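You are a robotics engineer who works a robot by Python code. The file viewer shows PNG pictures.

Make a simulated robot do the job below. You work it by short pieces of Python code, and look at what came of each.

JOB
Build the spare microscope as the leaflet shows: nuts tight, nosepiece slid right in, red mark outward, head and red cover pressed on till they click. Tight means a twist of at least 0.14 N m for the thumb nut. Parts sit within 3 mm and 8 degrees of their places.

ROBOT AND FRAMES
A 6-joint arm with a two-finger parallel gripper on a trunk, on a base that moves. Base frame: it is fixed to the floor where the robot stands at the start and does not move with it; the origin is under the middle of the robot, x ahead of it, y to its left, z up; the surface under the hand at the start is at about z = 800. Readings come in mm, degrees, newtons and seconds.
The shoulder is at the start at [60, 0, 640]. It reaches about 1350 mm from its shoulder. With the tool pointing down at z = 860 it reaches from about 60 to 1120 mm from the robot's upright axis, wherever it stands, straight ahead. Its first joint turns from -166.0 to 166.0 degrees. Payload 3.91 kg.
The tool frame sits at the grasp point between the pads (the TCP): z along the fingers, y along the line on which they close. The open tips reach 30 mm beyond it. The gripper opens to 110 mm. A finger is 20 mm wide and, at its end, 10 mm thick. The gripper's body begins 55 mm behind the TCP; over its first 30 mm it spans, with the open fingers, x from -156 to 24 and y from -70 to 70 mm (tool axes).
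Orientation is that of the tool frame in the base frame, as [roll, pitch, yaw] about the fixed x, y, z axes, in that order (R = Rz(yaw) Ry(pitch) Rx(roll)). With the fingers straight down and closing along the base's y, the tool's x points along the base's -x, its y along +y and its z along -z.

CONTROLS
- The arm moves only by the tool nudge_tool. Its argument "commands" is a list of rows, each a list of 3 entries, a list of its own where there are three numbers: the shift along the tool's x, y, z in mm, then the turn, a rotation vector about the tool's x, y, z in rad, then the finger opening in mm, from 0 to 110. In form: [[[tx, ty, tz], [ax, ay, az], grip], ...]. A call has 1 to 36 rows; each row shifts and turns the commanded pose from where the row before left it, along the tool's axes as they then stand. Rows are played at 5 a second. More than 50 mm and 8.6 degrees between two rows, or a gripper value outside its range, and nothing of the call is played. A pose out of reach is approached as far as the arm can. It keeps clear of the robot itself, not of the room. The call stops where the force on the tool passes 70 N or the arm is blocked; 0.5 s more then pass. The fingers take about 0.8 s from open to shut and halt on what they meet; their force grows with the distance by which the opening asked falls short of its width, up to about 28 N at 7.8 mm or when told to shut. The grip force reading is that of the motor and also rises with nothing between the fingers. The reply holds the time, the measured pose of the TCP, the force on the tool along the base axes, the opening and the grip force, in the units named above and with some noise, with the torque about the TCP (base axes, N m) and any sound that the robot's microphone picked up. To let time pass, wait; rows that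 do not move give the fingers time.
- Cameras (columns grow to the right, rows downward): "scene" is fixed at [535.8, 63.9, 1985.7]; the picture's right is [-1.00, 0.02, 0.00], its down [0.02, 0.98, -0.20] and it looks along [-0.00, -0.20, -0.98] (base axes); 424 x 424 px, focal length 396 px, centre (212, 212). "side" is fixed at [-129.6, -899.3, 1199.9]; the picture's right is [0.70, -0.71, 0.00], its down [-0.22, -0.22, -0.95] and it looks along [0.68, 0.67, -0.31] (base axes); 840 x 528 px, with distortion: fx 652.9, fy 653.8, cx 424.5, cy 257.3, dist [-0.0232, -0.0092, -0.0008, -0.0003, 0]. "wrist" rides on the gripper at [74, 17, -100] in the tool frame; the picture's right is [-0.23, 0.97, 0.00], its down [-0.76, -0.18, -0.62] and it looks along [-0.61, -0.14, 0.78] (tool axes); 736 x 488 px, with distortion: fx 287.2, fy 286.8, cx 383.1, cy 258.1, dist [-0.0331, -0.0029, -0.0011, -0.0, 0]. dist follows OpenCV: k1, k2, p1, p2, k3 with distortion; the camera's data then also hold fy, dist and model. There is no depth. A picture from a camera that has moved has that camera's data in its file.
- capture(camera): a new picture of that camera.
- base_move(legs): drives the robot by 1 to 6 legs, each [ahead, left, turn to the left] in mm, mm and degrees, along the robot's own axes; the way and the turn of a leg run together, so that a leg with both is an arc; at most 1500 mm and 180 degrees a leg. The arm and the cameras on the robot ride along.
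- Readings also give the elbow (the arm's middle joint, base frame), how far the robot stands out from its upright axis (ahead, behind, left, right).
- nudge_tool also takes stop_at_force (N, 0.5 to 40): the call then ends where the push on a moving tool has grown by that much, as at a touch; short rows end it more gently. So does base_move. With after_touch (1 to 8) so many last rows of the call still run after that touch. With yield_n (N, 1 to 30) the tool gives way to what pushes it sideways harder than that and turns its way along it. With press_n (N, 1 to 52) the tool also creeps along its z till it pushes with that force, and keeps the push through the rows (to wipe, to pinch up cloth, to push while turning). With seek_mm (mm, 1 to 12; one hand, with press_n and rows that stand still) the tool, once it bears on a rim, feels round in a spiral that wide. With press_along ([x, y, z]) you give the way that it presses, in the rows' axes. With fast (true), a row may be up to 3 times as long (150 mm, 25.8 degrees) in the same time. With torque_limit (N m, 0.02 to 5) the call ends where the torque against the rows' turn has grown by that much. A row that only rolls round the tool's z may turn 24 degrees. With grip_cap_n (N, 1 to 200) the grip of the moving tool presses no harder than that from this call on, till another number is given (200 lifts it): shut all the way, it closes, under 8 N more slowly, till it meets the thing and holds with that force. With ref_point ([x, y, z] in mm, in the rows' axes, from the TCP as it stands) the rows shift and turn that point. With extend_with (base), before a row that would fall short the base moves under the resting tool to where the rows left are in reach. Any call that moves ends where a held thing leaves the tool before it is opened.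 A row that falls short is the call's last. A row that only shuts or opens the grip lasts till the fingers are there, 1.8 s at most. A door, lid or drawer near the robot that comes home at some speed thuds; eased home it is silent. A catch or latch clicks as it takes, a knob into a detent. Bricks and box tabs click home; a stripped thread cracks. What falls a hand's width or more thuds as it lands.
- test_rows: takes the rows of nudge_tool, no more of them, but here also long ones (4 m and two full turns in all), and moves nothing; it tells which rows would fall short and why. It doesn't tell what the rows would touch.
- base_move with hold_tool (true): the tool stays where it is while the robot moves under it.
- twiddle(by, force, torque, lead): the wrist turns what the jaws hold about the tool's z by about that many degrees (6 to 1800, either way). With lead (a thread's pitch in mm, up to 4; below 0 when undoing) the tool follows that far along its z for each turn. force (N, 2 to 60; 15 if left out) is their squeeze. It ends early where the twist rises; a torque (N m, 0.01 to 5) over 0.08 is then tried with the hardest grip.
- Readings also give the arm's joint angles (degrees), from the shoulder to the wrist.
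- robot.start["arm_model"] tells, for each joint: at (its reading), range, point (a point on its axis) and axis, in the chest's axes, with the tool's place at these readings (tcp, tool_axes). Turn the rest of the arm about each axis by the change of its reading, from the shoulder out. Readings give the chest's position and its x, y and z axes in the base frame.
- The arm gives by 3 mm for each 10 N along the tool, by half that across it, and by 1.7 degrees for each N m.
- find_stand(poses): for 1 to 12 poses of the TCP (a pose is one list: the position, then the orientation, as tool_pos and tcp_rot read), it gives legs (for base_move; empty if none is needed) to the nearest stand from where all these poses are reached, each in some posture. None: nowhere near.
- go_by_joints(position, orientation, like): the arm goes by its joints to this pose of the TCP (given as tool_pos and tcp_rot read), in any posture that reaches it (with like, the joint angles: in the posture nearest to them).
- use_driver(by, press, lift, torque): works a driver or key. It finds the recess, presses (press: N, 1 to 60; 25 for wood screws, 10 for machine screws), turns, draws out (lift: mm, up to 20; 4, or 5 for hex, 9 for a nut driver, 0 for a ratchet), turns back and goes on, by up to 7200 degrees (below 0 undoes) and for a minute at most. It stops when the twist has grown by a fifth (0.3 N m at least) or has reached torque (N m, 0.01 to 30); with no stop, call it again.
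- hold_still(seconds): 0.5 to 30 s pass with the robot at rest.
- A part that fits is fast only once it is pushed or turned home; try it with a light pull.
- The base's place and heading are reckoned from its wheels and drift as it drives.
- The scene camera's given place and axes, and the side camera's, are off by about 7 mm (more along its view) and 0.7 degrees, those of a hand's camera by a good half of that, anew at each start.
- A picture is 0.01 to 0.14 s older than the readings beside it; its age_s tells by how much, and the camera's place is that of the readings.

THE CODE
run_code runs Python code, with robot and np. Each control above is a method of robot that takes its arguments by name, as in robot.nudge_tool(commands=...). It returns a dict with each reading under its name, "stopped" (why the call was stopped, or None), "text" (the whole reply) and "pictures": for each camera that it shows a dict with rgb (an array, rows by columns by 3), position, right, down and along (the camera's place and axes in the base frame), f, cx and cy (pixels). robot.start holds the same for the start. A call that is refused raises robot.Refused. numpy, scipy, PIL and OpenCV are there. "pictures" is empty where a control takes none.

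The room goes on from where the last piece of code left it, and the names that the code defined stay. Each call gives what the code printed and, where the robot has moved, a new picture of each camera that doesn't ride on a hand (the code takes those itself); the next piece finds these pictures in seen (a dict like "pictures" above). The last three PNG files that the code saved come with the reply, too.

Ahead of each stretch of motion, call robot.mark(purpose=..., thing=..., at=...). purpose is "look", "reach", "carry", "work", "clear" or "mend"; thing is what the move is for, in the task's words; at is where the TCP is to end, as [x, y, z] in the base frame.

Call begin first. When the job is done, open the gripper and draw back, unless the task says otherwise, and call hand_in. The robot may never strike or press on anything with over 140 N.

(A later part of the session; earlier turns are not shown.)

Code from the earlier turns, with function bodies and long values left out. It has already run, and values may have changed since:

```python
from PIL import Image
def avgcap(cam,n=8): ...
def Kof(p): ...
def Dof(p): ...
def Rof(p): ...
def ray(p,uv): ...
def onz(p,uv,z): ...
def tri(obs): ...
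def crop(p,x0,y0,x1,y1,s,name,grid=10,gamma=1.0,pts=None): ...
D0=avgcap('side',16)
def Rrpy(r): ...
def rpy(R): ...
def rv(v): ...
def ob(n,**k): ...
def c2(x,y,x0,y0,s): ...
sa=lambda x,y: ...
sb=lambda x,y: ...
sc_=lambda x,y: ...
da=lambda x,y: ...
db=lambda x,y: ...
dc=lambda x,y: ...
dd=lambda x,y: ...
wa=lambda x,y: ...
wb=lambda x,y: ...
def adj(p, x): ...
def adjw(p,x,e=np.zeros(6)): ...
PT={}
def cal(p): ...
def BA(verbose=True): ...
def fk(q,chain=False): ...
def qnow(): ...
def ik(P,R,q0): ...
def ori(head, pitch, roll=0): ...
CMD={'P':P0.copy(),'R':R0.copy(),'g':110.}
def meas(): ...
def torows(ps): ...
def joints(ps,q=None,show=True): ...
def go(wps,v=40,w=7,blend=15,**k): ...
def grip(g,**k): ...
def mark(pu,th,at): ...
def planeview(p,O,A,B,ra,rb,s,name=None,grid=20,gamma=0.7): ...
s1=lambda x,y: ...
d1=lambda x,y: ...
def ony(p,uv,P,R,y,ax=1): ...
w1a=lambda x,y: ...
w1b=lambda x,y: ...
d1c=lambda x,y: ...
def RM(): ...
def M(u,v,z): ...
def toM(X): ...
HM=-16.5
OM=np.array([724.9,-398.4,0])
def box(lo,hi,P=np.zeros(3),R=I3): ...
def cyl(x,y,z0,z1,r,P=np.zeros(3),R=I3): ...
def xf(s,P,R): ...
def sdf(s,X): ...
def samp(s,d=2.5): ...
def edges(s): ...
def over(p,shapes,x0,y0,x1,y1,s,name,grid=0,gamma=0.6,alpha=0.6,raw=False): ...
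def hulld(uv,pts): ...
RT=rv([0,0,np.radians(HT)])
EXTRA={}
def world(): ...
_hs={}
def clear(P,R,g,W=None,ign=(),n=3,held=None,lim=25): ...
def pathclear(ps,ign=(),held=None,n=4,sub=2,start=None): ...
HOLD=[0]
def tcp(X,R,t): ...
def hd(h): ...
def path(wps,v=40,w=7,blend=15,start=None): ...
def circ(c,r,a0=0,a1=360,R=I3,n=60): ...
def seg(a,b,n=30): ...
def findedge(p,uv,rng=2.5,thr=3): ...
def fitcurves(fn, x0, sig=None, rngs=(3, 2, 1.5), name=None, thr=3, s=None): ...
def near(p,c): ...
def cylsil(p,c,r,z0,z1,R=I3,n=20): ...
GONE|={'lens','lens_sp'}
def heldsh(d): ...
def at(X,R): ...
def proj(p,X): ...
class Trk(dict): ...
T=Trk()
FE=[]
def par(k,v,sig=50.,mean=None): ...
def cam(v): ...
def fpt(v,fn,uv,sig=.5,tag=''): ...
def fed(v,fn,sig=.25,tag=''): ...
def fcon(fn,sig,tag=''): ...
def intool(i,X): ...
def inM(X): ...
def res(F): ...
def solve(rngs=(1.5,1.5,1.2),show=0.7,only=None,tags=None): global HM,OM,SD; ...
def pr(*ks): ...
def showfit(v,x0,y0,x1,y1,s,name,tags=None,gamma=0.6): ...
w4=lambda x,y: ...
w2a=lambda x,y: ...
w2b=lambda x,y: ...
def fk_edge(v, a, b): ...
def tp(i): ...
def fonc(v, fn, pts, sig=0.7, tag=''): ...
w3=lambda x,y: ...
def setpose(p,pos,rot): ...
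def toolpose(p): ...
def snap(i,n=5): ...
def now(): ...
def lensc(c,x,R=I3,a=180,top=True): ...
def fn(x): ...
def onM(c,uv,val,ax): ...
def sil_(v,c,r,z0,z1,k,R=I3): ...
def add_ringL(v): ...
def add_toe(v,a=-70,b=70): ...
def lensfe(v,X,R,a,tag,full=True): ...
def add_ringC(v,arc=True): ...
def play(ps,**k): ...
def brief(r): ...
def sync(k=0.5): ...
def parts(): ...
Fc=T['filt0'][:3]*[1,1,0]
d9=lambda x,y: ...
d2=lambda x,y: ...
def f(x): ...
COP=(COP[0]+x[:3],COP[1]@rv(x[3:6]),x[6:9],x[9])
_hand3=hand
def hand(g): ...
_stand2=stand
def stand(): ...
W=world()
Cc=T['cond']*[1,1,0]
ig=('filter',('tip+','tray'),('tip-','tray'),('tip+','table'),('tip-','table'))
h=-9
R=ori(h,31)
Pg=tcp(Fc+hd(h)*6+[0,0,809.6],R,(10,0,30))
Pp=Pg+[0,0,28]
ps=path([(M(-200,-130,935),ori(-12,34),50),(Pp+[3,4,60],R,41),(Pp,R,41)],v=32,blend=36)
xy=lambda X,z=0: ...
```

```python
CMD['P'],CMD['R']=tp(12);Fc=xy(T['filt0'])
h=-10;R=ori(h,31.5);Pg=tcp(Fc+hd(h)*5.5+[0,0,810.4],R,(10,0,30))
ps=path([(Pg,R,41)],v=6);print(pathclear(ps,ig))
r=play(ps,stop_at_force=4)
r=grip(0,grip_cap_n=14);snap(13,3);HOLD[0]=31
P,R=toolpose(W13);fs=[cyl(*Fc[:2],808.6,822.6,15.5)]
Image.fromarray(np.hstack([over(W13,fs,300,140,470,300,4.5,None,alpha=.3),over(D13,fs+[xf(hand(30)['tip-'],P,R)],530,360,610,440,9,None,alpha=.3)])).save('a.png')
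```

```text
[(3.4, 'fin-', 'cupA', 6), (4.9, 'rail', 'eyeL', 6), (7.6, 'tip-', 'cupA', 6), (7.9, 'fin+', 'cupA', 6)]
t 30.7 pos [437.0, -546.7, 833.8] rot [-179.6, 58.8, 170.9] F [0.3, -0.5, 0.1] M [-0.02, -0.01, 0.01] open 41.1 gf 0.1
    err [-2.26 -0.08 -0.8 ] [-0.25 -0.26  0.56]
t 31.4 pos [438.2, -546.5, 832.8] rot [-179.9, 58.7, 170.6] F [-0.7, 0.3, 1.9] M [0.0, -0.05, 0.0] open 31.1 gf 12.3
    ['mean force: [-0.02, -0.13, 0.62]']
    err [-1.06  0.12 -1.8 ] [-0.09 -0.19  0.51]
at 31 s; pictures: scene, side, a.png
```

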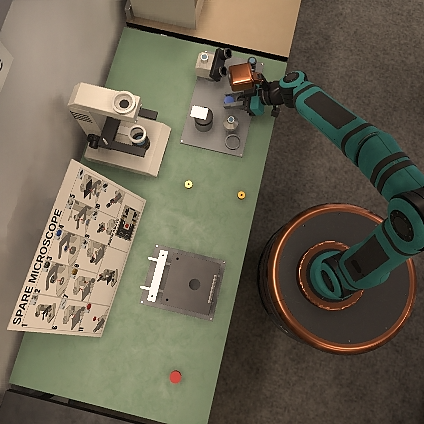

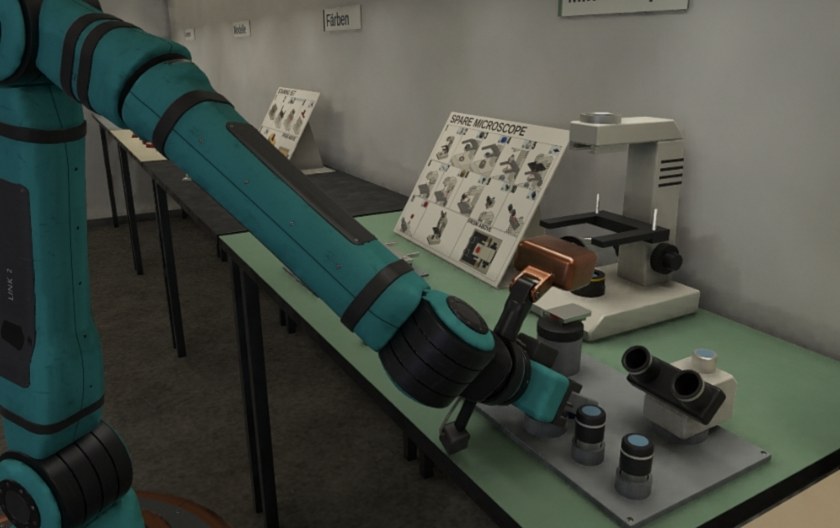

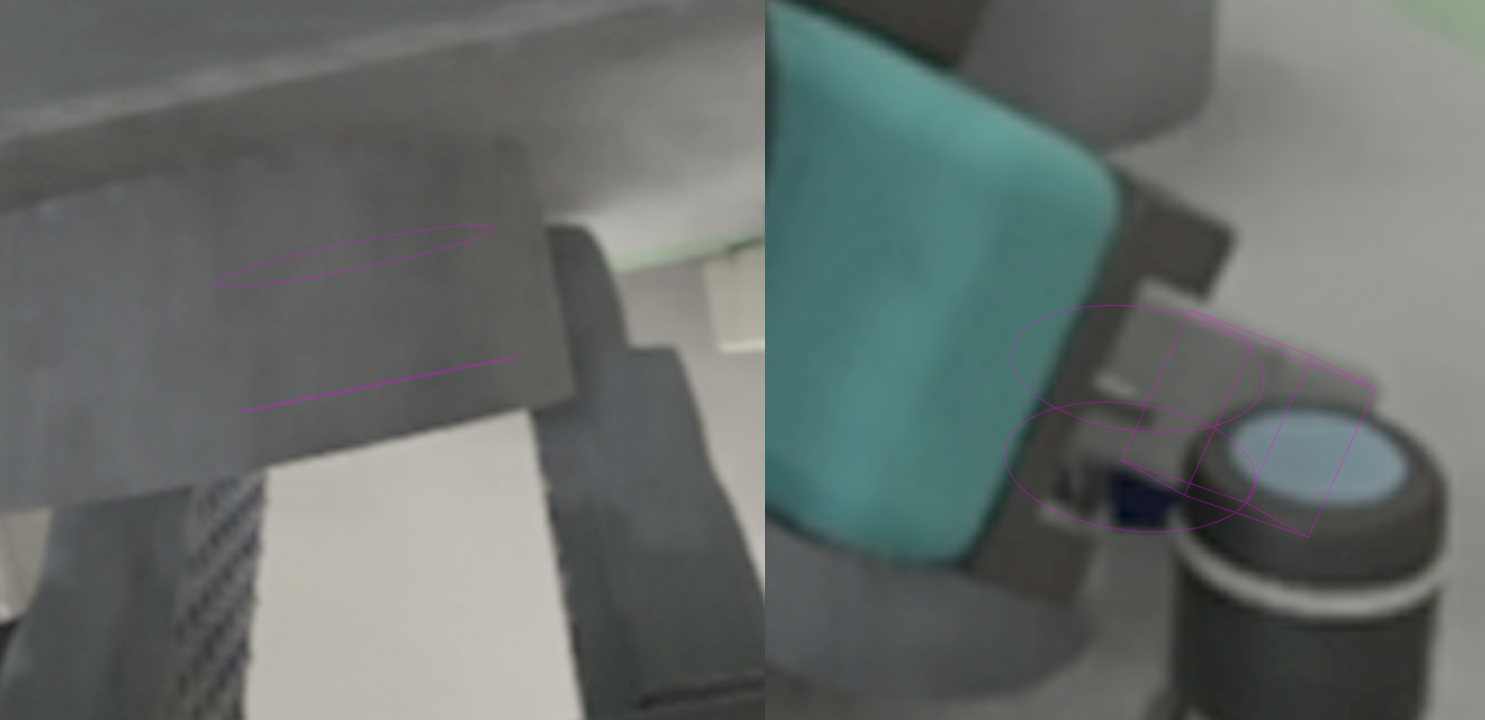

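```python
sync();P,R=CMD['P'],CMD['R'];GONE.add('filter')
Lc=Fc+[0,0,808.6];Lc=Lc-R[:,1]*((Lc-P)@R[:,1]);OBJ={'t':R.T@(Lc-P),'R':R.T@rv([0,0,np.radians(h)])};print(OBJ['t'])
mark('carry','blue filter',at(M(0,0,867),ori(HM,15)))
r=go([(CMD['P']+[1,2,40],None)],v=16);snap(14,3)
FILT={'h_f':cyl(0,0,0,14,15.6)}
def filtfit(i,name=None,x0=None,extra=True):
    c=cam(f'W{i}');P,R=tp(i)
    def fn(x):
        X=P+R@(OBJ['t']+[x[0],0,x[1]]);Ro=R@OBJ['R']@rv([0,np.radians(x[2]),0])
        d=Ro.T@(c['position']-X);a0=180 if d[2]>0 else 0;a1=0 if d[2]>14 else 180
        return [(c,circ(X,15.2,a0-60,a0+75,Ro)),(c,circ(X+Ro[:,2]*x[3],15.2,a1-60,a1+60,Ro))]
    return fitcurves(fn,[0,0,0,14] if x0 is None else x0,[1,1,3,.3],name=name)
x=filtfit(14,'a.png')
```

```text
sync [-0.79  0.19 -1.63] [-0.03 -0.17  0.57]
[13.54  0.   26.15]
t 32.8 pos [438.7, -542.6, 872.6] rot [-179.9, 58.7, 170.6] F [0.0, 0.1, -0.5] M [0.03, -0.03, -0.02] open 31.1 gf 11.8
    err [-1.16  1.93 -1.19] [-0.07 -0.1   0.23]
fit [-0.11  0.43  0.05 13.5 ] med 0.21 n 124
at 33 s; pictures: scene, side, a.png
```

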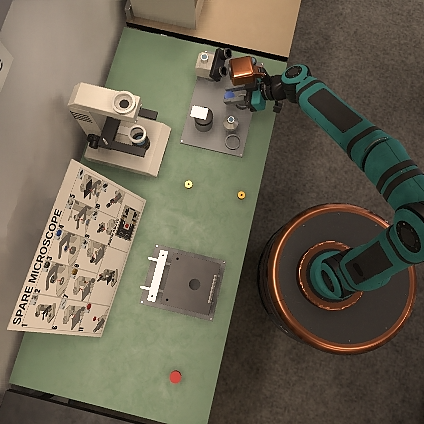

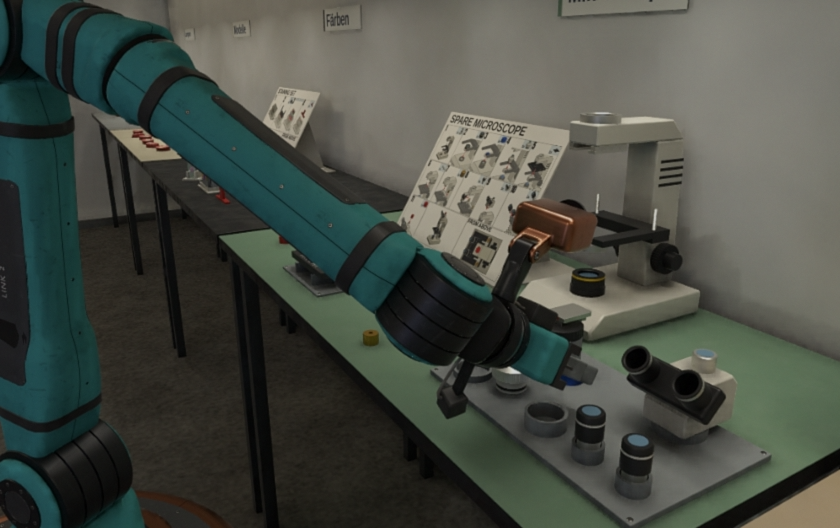

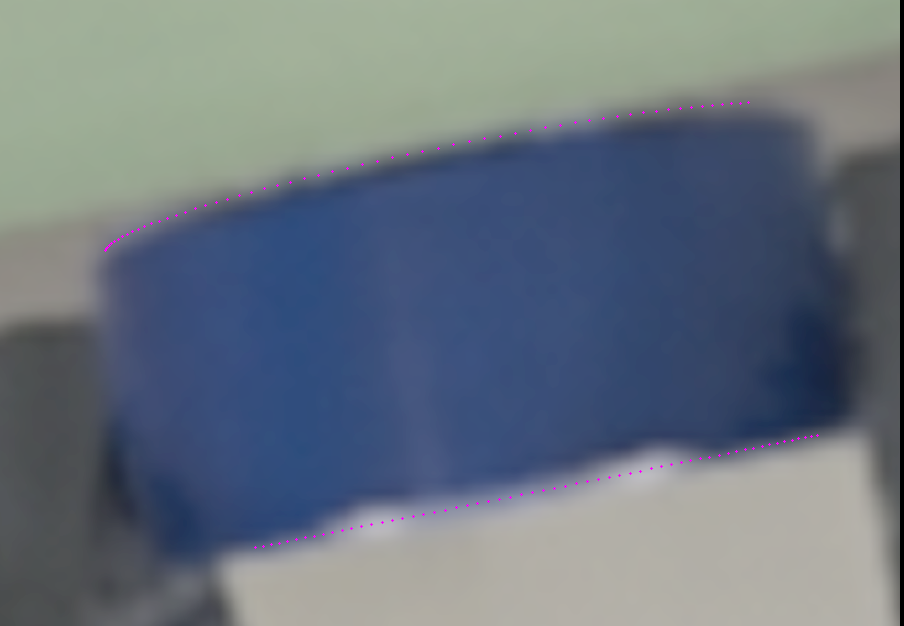

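```python
OBJ['t']=OBJ['t']+[x[0],0,x[1]];sync(0.3)
R=CMD['R'];Rp=ori(HM+1,15);R1=ori(-11,28);R2=ori(-12,20)
print(clear(at(M(2,0,875.3),Rp),Rp,31,None,(),6,heldsh(FILT)))
ps=path([(at(M(-228,-195,898),R),R,0),(at(M(-222,-70,900),R1),R1,0),(at(M(-140,0,885),R2),R2,0),(at(M(-48,0,877),Rp),Rp,0)],v=28,blend=40)
print(pathclear(ps,held=heldsh(FILT),n=6));joints(ps)
r=play(ps);sync();snap(15)
def add_lensM(v,band=True):
    a=near(cam(v),OM)
    for k in(0,1): fed(v,lambda k=k,v=v:sil_(v,T['lensM'],T['lens0'][3],-17,-5,k),tag='lM')
    if band: fed(v,lambda:circ(T['lensM']-[0,0,T['band'][0]],25.2,a-70,a+70),tag='lM')
par('band',[4.0]);add_lensM('W11');add_lensM('W15');add_ringL('W15');add_toe('W15',-50,50)
for k in(0,1): fed('W15',lambda k=k:sil_('W15',inM((0,0,0)),T['ringC'][2],913,919,k),tag='x')
FE[:]=[F for F in FE if F['tag']!='x']
Image.fromarray(np.hstack([showfit('W15',290,100,480,320,4,None),over(D15,[xf(s,*tp(15)) for s in heldsh(FILT).values()],520,215,630,325,8,None,alpha=.3)])).save('a.png')
x=filtfit(15,'b.png')
```

```text
sync [-0.93  2.31 -1.03] [-0.03 -0.09  0.24]
[(0.9, 'h_f', 'lensM'), (5.0, 'fin+', 'ringC'), (5.0, 'fin-', 'ringC'), (5.6, 'copper', 'railR'), (6.7, 'tip+', 'ringC'), (6.7, 'tip-', 'ringC')]
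[(14.0, 'h_f', 'lensM', 15), (19.4, 'h_f', 'ringC', 15), (19.5, 'tip-', 'ringC', 15), (19.9, 'tip+', 'ringC', 15), (23.3, 'tip-', 'lensM', 15), (23.8, 'tip+', 'lensM', 15)]
n 16 end [  39.    1.  125.  128.   30. -139.] min [  39.  -10.  119.   71.   30. -139.] max [  68.    1.  130.  128.   49. -100.] step [3. 2. 2. 8. 3. 6.]
t 36.6 pos [663.2, -379.6, 898.4] rot [-179.6, 75.1, 165.1] F [-0.1, 0.4, -0.4] M [-0.01, 0.01, 0.0] open 31.1 gf 11.5
    err [1.64 0.53 1.55] [-0.13 -0.07 -0.2 ]
sync [1.62 0.79 1.74] [-0.07 -0.04 -0.06]
fit [-0.34  0.2  -0.03 13.13] med 0.2 n 124
at 37 s; pictures: scene, side, a.png, b.png
```

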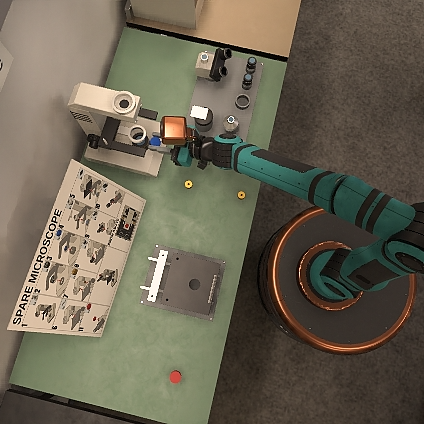

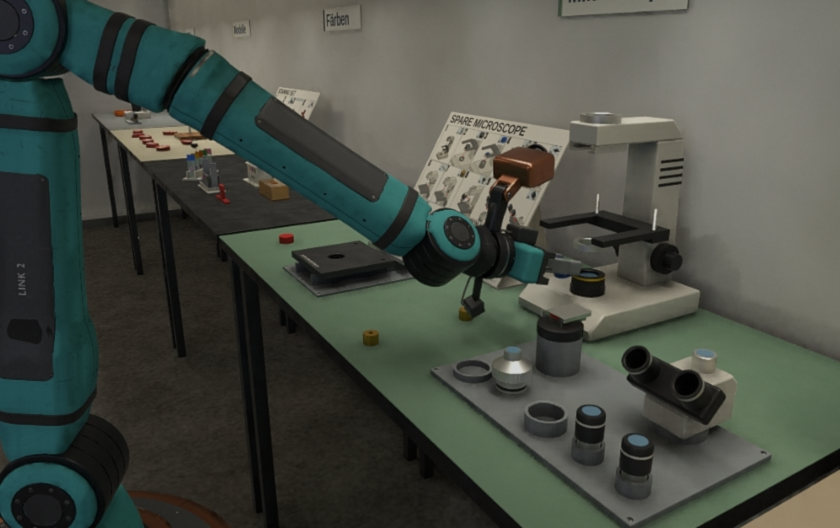

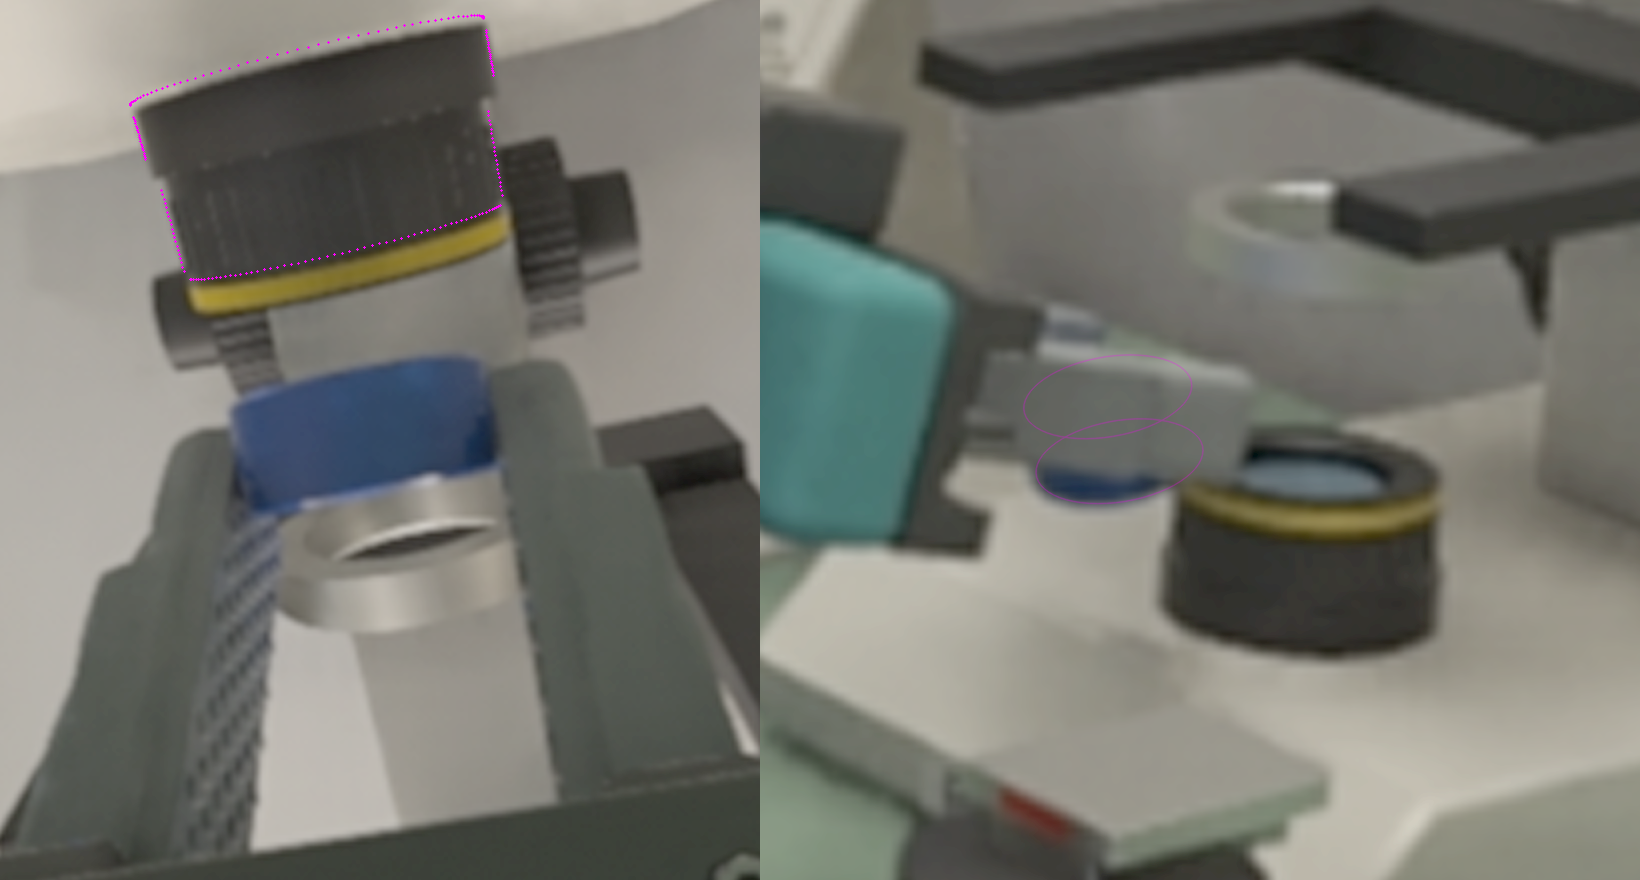

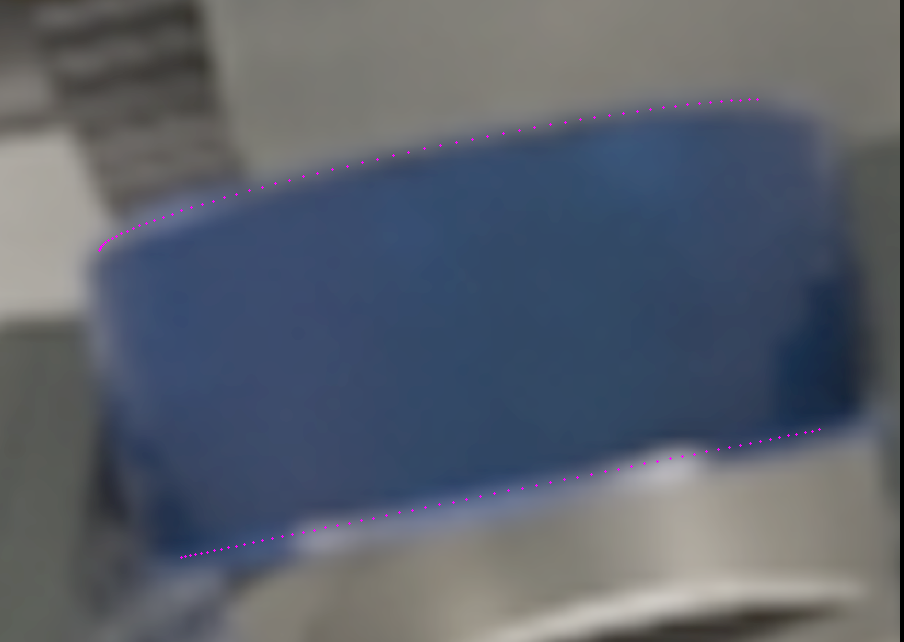

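```python
fed('W15',lambda:inM(circ((0,0,T['ringC'][1]),T['ringC'][2],125,265)),tag='ringC')
par('filth',OBJ['t'],[.4,.1,1])
fed('D15',lambda:circ(intool(15,T['filth']),15.3,150,280,tp(15)[1]@RF),tag='fh');RF=OBJ['R'].copy()
solve((3,2,1.5),show=0);pr('e15','filth','band','M');print(toM(T['lensM']),toM(intool(15,T['filth'])))
OBJ['t']=T['filth'].copy();CMD['P'],CMD['R']=tp(15);LM=toM(T['lensM'])
ps=path([(at(M(-30,LM[1],876.3),Rp),Rp,0),(at(M(LM[0]+2.6,LM[1],876),Rp),Rp,0)],v=8,blend=6);print(pathclear(ps,held=heldsh(FILT),n=6))
r=play(ps,stop_at_force=3);snap(16);add_lensM('W16');add_ringL('W16')
solve((4,3,2,1.5),only=['e16'],tags=('ringL','lM'));pr('e16');print(toM(intool(16,T['filth'])))
Image.fromarray(np.hstack([showfit('W16',290,100,480,320,4,None),over(D16,[xf(s,*tp(16)) for s in heldsh(FILT).values()],550,235,630,315,11,None,alpha=.3)])).save('a.png')
```

```text
e15 [-0.97  0.12 -0.83 -0.   -0.    0.  ] +- [0.39 0.34 0.33 0.09 0.11 0.12]
filth [13.25  0.01 26.19] +- [0.26 0.1  0.67]
band [3.67] +- [0.16]
M [ 729.23 -399.24  -16.09] +- [0.57 0.35 0.1 ]
[ -0.01  -0.31 869.81] [-48.05   1.02 878.21]
[(1.6, 'h_f', 'lensM', 7), (4.4, 'fin+', 'ringC', 8), (4.4, 'fin-', 'ringC', 8), (4.6, 'copper', 'railR', 8), (6.2, 'tip+', 'ringC', 6), (6.2, 'tip-', 'ringC', 7)]
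t 39.1 pos [697.2, -390.3, 894.0] rot [-179.6, 75.0, 165.0] F [-0.4, -0.9, -0.4] M [-0.02, -0.01, 0.01] open 31.0 gf 11.6
    ["stopped in row 8: the force on the tool changed by as much as was asked; the commanded pose now lies on the row's line, as far along as the tool got"]
    err [-13.31   4.27  -1.58] [-0.1   0.03 -0.3 ]
[]
e16 [ 1.17 -0.85 -0.91  0.03 -0.03 -0.  ] +- [0.18 0.09 0.05 0.11 0.12 0.12]
[-10.1   -0.35 873.61]
at 39 s; pictures: scene, side, a.png
```

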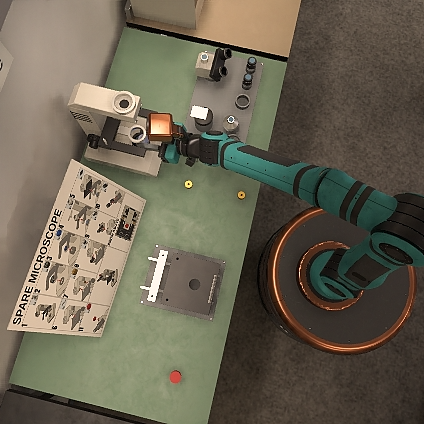

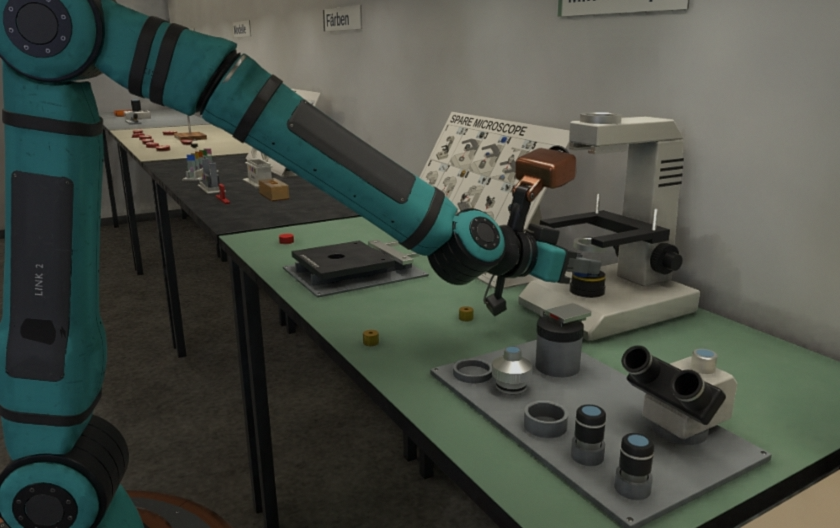

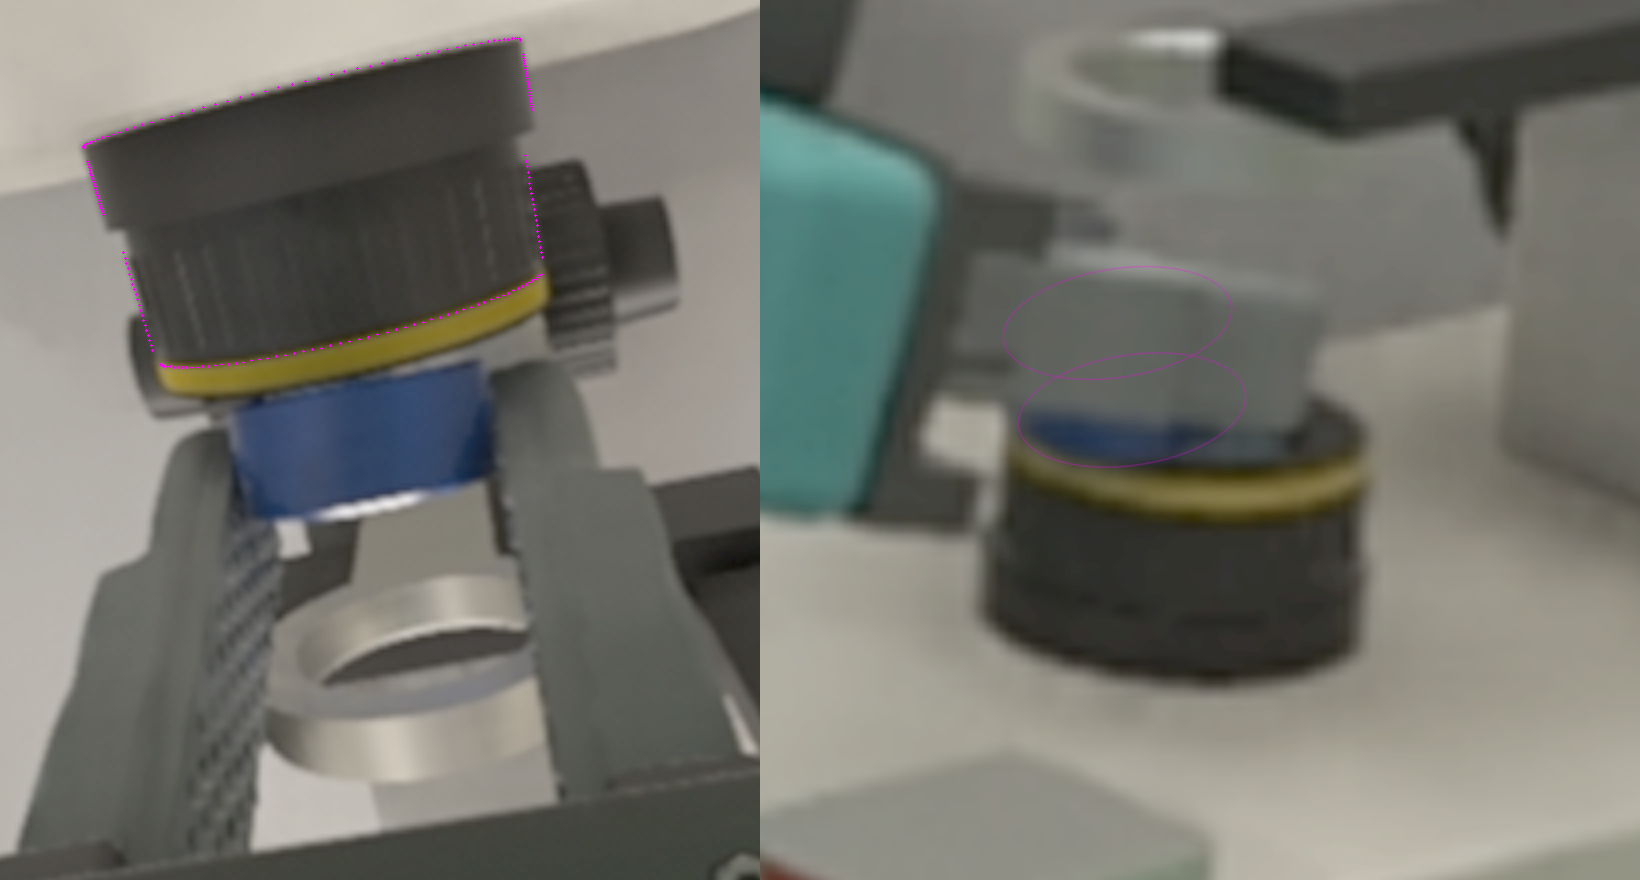

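```python
CMD['P'],CMD['R']=tp(16)
r=go([(at(M(-8.5,LM[1],875.4),Rp),Rp,0),(at(M(LM[0]+2.4,LM[1],874.8),Rp),Rp,0)],v=4,blend=2,stop_at_force=3);snap(17);add_lensM('W17');add_ringL('W17')
solve((4,3,2,1.5),only=['e17'],tags=('ringL','lM'));pr('e17');print(toM(intool(17,T['filth'])))
Image.fromarray(np.hstack([over(W17,[xf(s,*toolpose(W17)) for s in heldsh(FILT).values()],290,100,480,320,4,None,alpha=.3),crop(D17,550,235,630,315,11,None,0,.6)])).save('a.png')
```

```text
t 40.7 pos [709.5, -396.4, 894.0] rot [179.9, 74.8, 165.2] F [0.6, -0.6, -0.6] M [0.01, 0.0, -0.02] open 31.0 gf 14.0
    err [-0.82 -1.88 -0.38] [0.08 0.19 0.38]
[]
e17 [ 0.52 -0.11 -0.76  0.05 -0.03 -0.  ] +- [0.15 0.08 0.04 0.11 0.12 0.12]
[  2.55  -1.91 873.81]
at 41 s; pictures: scene, side, a.png
```

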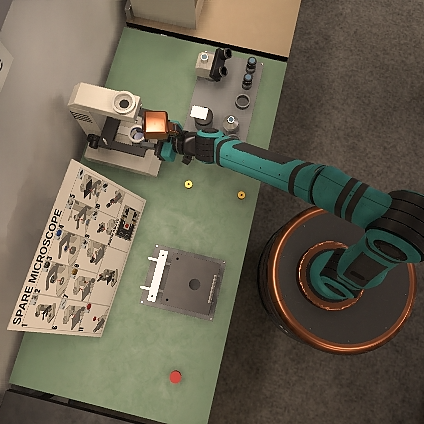

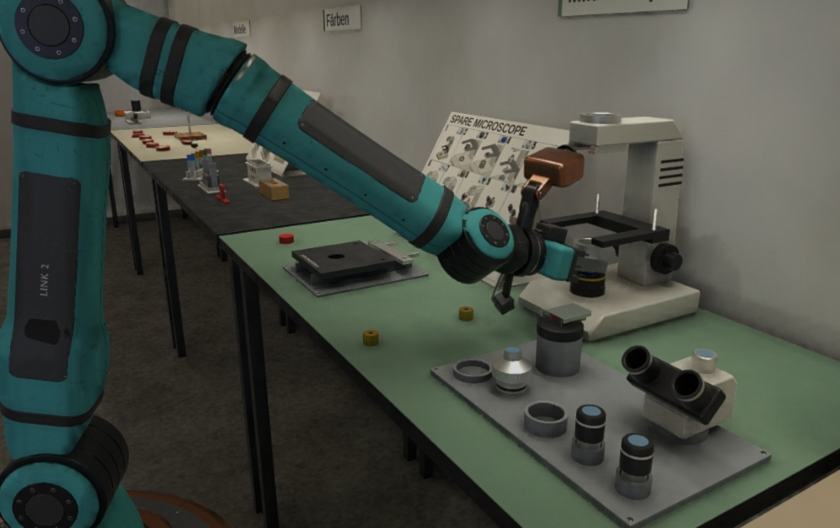

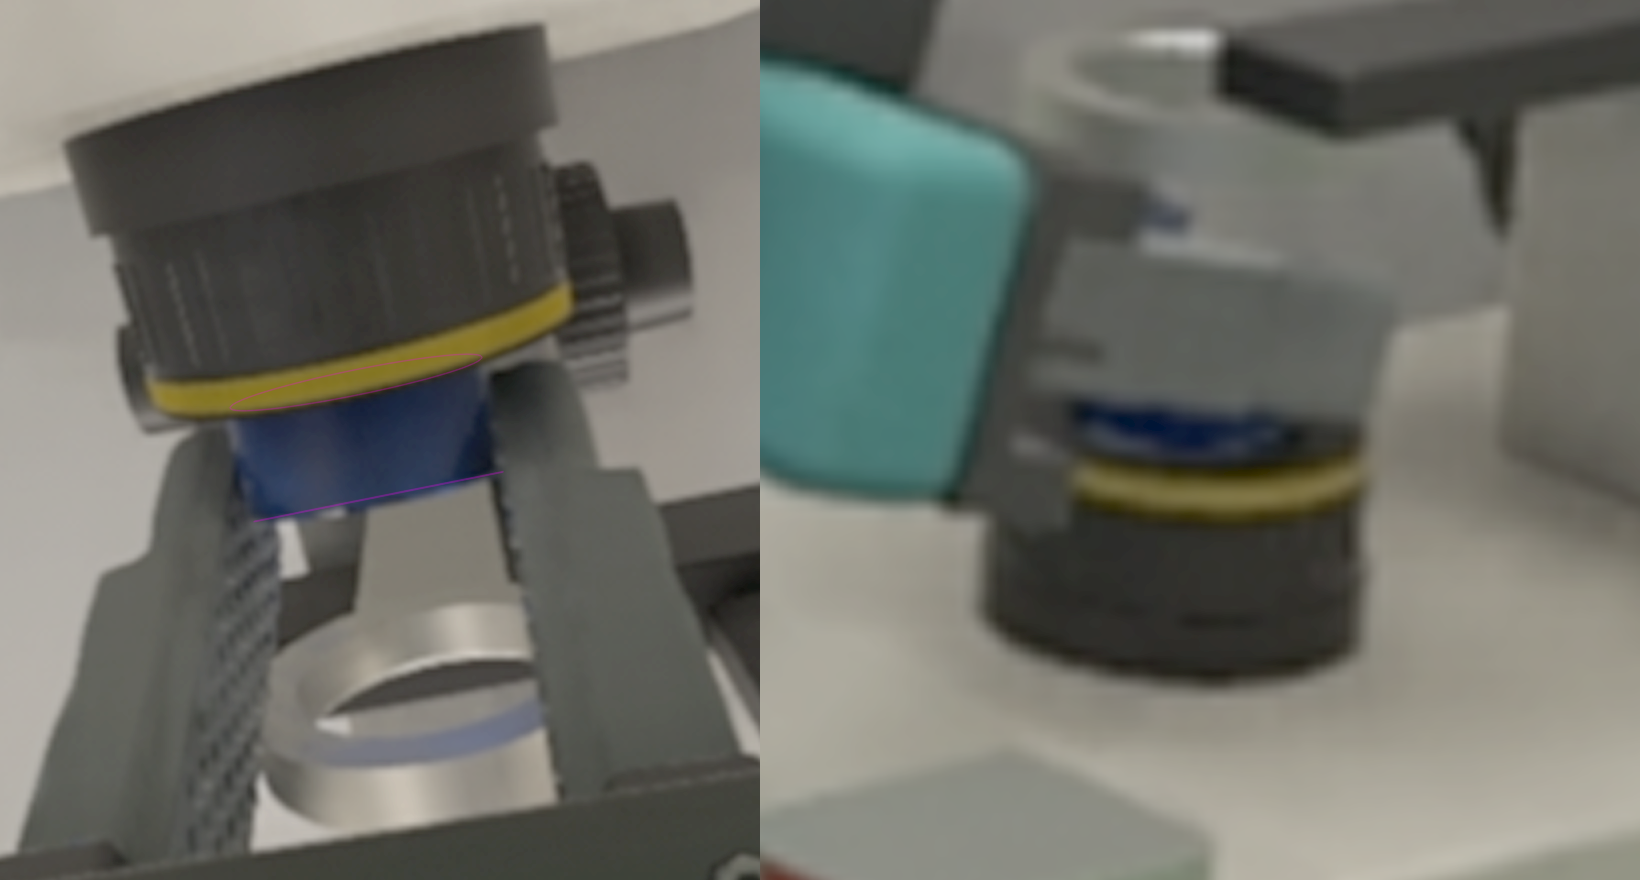

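```python
CMD['P'],CMD['R']=tp(17)
r=go([(at(M(LM[0]+2.3,LM[1]+.1,873.3),Rp),Rp,0),(at(M(LM[0]+2.1,LM[1]+.1,865.5),Rp),Rp,0)],v=1.6,w=.5,blend=1,stop_at_force=11);snap(18);add_lensM('W18');add_ringL('W18')
solve((4,3,2,1.5),only=['e18'],tags=('ringL','lM'));pr('e18');print(toM(intool(18,T['filth'])),toM(intool(18,(10,0,30))))
Image.fromarray(np.hstack([over(W18,[cyl(*T['lensM'][:2],866.7,880.7,15.6)],290,100,480,320,4,None,alpha=.3),crop(D18,550,235,630,315,11,None,0,.6)])).save('a.png')
```

```text
t 42.4 pos [711.4, -394.0, 889.3] rot [-178.3, 75.0, 166.3] F [0.3, -0.4, 3.8] M [-0.02, -0.01, 0.01] open 31.0 gf 14.1
    err [1.34 0.34 4.22] [-0.43  0.11 -0.26]
[('W18', 'lM', 0.9)]
e18 [-0.47 -0.14 -1.08 -0.   -0.01 -0.  ] +- [0.16 0.08 0.04 0.11 0.12 0.12]
[  2.82   0.22 868.57] [  7.34   0.3  870.72]
at 42 s; pictures: scene, side, a.png
```

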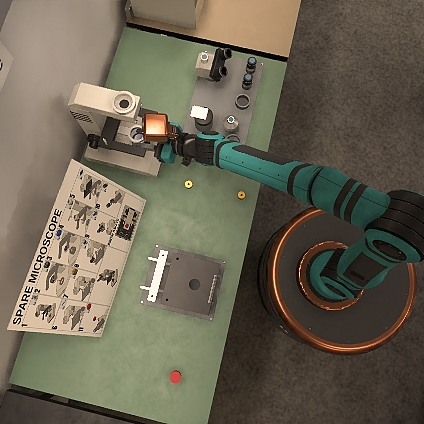

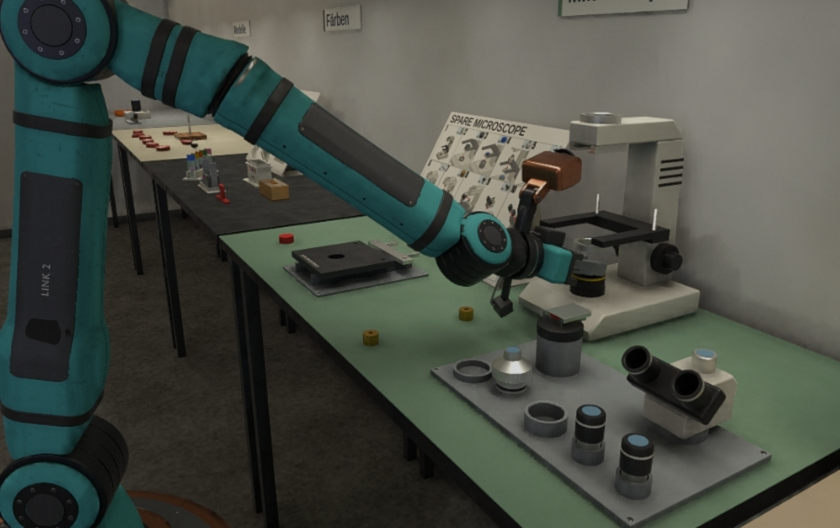

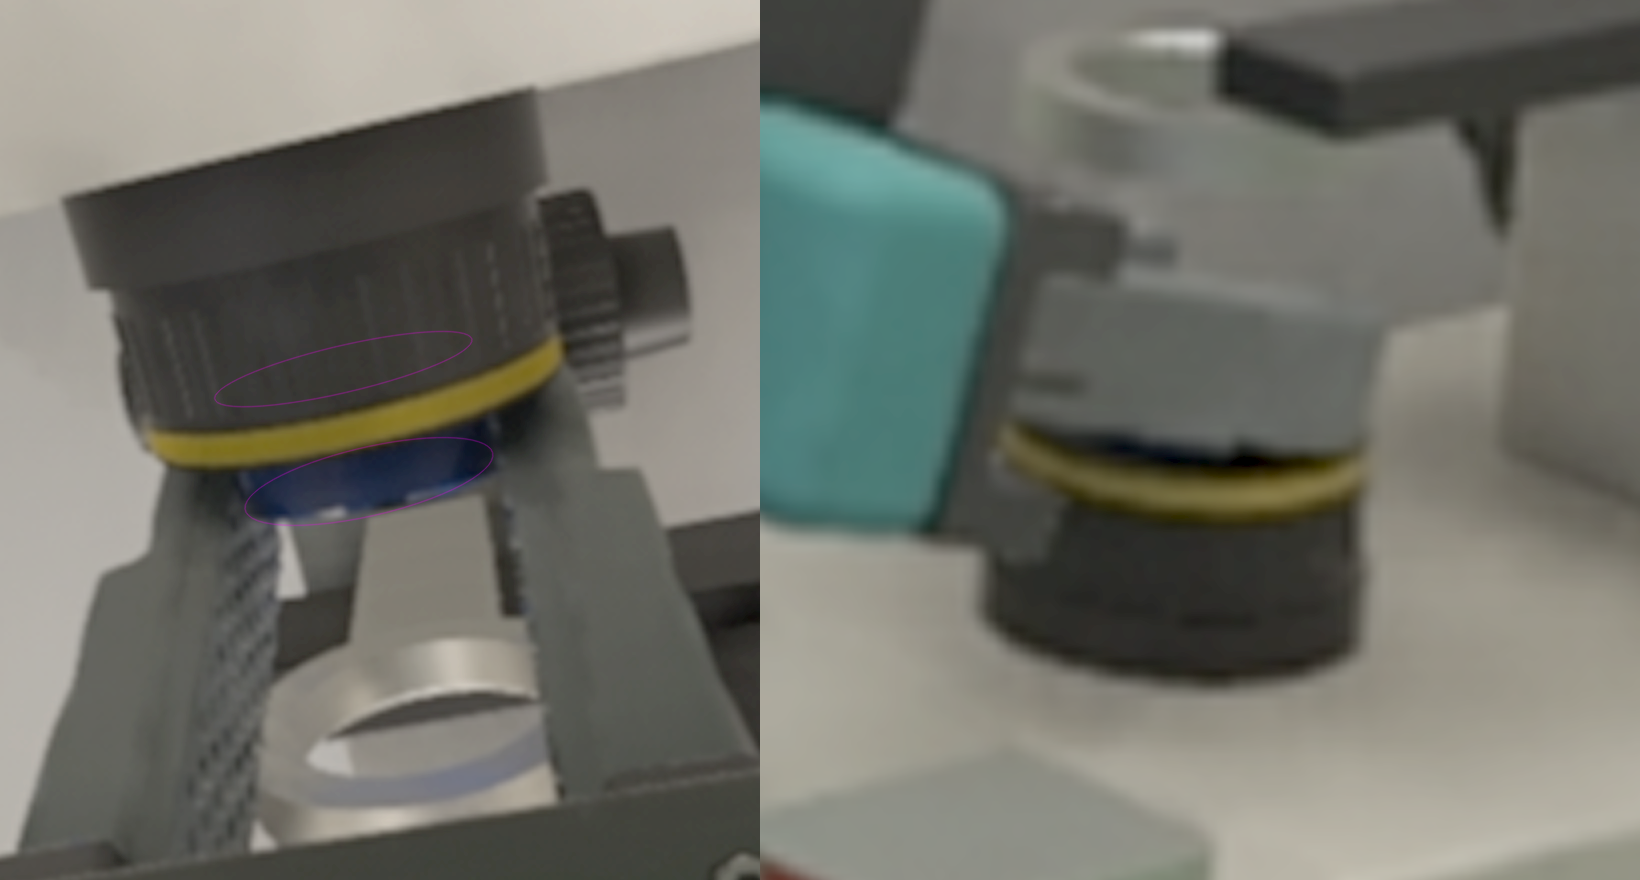

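```python
HOLD[0]=0
Pq=CMD['P']+RM()@[-105,-8,36]
mark('clear','blue filter',Pq)
r=play([(CMD['P']+[0,0,1],CMD['R'],46),(CMD['P']+[0,0,2],CMD['R'],46),(CMD['P']+[0,0,4],CMD['R'],46)])
ps=path([(CMD['P']+RM()@[-55,0,3],None,46),(Pq,ori(HM,26),60)],v=24,blend=24);print(pathclear(ps,n=6))
r=play(ps);sync();snap(19);add_lensM('W19');add_ringL('W19')
solve((4,3,2,1.5),only=['e19'],tags=('ringL','lM'));pr('e19')
fs=[cyl(*T['lensM'][:2],880.5,880.5,15.3)]
Image.fromarray(np.hstack([over(cam('W19'),fs,320,110,450,240,6,None,alpha=.3,raw=True),over(D19,fs,560,245,620,305,13,None,alpha=.3)])).save('a.png')
```

```text
t 43.4 pos [709.9, -394.2, 890.2] rot [-178.5, 74.9, 166.1] F [-0.1, -0.5, 0.4] M [-0.01, 0.01, 0.0] open 45.9 gf 0.0
    err [-0.16  0.14  1.12] [-0.35  0.19 -0.27]
[(1.9, 'tip+', 'lensM', 0), (1.9, 'tip-', 'lensM', 0), (10.7, 'copper', 'railR', 0), (12.6, 'fin+', 'lensM', 0), (12.8, 'fin-', 'lensM', 0), (13.1, 'fin+', 'ringC', 0)]
t 45.2 pos [605.3, -370.0, 922.7] rot [-179.5, 64.3, 164.0] F [0.4, -0.1, -0.5] M [-0.01, 0.02, 0.03] open 59.1 gf 0.1
    err [-1.65  2.93  1.62] [-0.29 -0.23 -0.36]
sync [-1.49  2.95  2.09] [-0.29 -0.22 -0.4 ]
[('W18', 'lM', 0.9)]
e19 [-0.37 -0.7  -0.15  0.06 -0.02 -0.02] +- [0.46 0.23 0.18 0.12 0.12 0.12]
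at 45 s; pictures: scene, side, a.png
```

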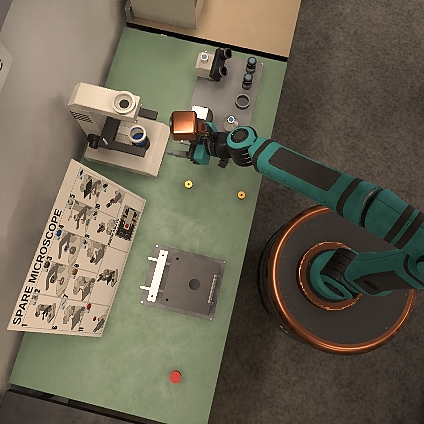

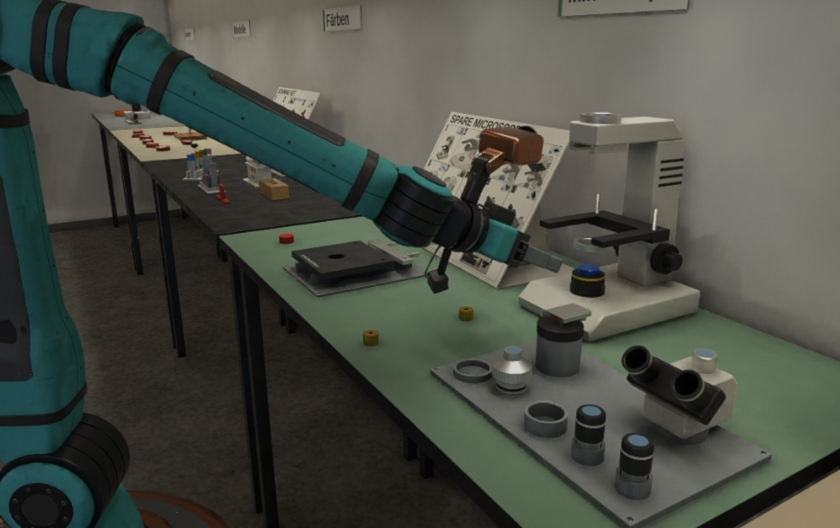

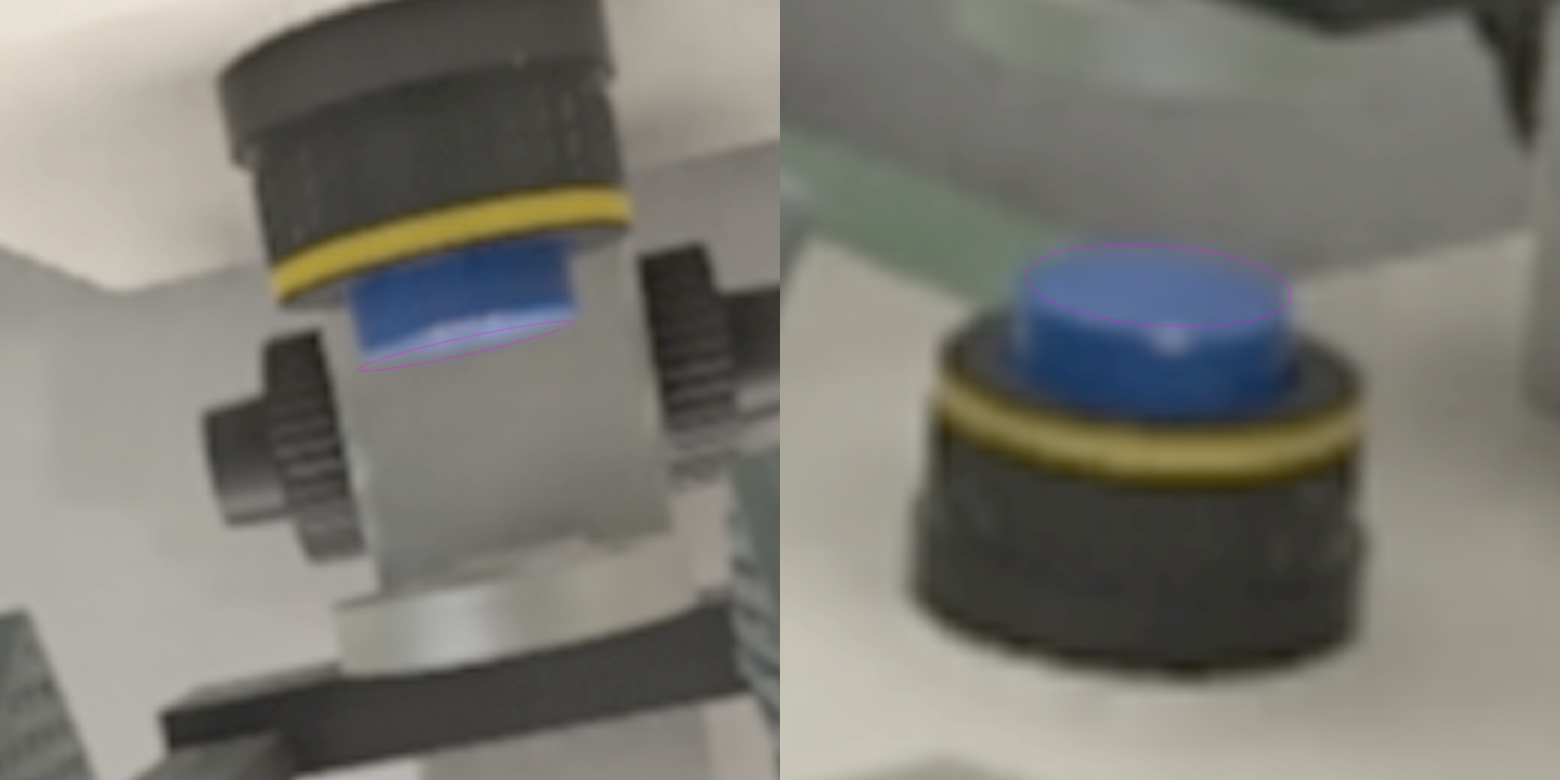

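```python
CMD['P'],CMD['R']=tp(19);EXTRA['filtM']=cyl(*OM[:2],870,881,16)
_parts3=parts
def parts():
    Q=_parts3();c=T['cond'];Q['tray']=box((-6,-6,801),(199,334,808.6),xy(PT['t_fr']),RT)
    Q.update(cond=cyl(c[0],c[1],826,839,23.6),cond_top=cyl(c[0],c[1],839,859,10.3),cond_sp=cyl(c[0],c[1],809,826,18.4))
    return {k:v for k,v in Q.items() if k not in GONE}
W=world();Cc=xy(T['cond']);ig=('cond','cond_top','cond_sp')
e=onz(cam('W0'),[(400,16),(600,32)],801);print(toM(e),toM(onz(cam('D0'),[(515,527),(220,236)],801)))
for th in(15,17,19,21):
    R=ori(-15,th);print('pick',th,clear(tcp(Cc+hd(-15)*5+[0,0,825],R,(10,0,30)),R,58,W,ig))
for th in(13,14,15):
    R=ori(HM-2,th);print('place',th,[clear(tcp(M(5,0,z),R,(10,0,30)),R,47,W,('ringC','link'),2) for z in(921,939)])
h=-15;R=ori(h,18.5);Pg=tcp(Cc+hd(h)*5+[0,0,825],R,(10,0,30));Pp=Pg-hd(h)*22+[0,0,30]
ps=path([(M(-260,-50,925),ori(-15,23),60),(Pp+[-3,12,45],R,60),(Pp,R,60)],v=32,blend=40);print(pathclear(ps,n=5));joints(ps)
mark('reach','condenser',Pg)
r=play(ps);sync();snap(20)
over(W20,{k:v for k,v in parts().items() if k in('cupA','eyeL','cond','cond_top','cond_sp','turret','np','table','tray')},0,0,736,330,2.2,'a.png',20,0.6,0.4);
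```

```text
[[-378.52 -231.    801.  ]
 [-381.69   49.27  801.  ]] [[-384.96 -335.07  801.  ]
 [-398.5   748.27  801.  ]]
pick 15 [(0.5, 'cam', 'table'), (7.6, 'stalk', 'table'), (10.1, 'tip+', 'cupB')]
pick 17 [(1.7, 'cam', 'table'), (10.2, 'tip+', 'cupB'), (10.4, 'stalk', 'table')]
pick 19 [(2.7, 'cam', 'table'), (10.3, 'tip+', 'cupB'), (14.5, 'stalk', 'table')]
pick 21 [(4.3, 'cam', 'table'), (10.3, 'tip+', 'cupB'), (16.4, 'tip+', 'tray')]
place 13 [[(6.8, 'fin+', 'forkL'), (8.7, 'clens', 'arm')], [(7.6, 'fin+', 'forkL'), (8.5, 'copper', 'arm')]]
place 14 [[(6.0, 'clens', 'arm'), (6.5, 'copper', 'arm')], [(6.0, 'clens', 'arm'), (6.0, 'copper', 'arm')]]
place 15 [[(3.3, 'clens', 'arm'), (3.8, 'copper', 'arm')], [(3.3, 'clens', 'arm'), (3.4, 'copper', 'arm')]]
[(19.3, 'tip+', 'cond', 10), (19.3, 'tip-', 'cond', 10), (23.2, 'tip-', 'cond_top', 10), (23.3, 'tip+', 'cond_top', 10)]
n 11 end [  68.   -7.  134.   97.   50. -124.] min [  42.  -14.  126.   90.   23. -124.] max [  68.   -7.  134.   97.   50. -104.] step [4. 2. 2. 2. 4. 4.]
t 47.8 pos [413.3, -456.9, 874.3] rot [179.6, 71.4, 164.9] F [0.7, -1.1, -0.4] M [0.03, -0.03, 0.01] open 59.1 gf 0.0
    err [ 2.37 -1.18  0.3 ] [0.15 0.06 0.28]
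sync [ 1.96 -1.04  0.12] [0.18 0.21 0.31]
at 48 s; pictures: scene, side, a.png
```

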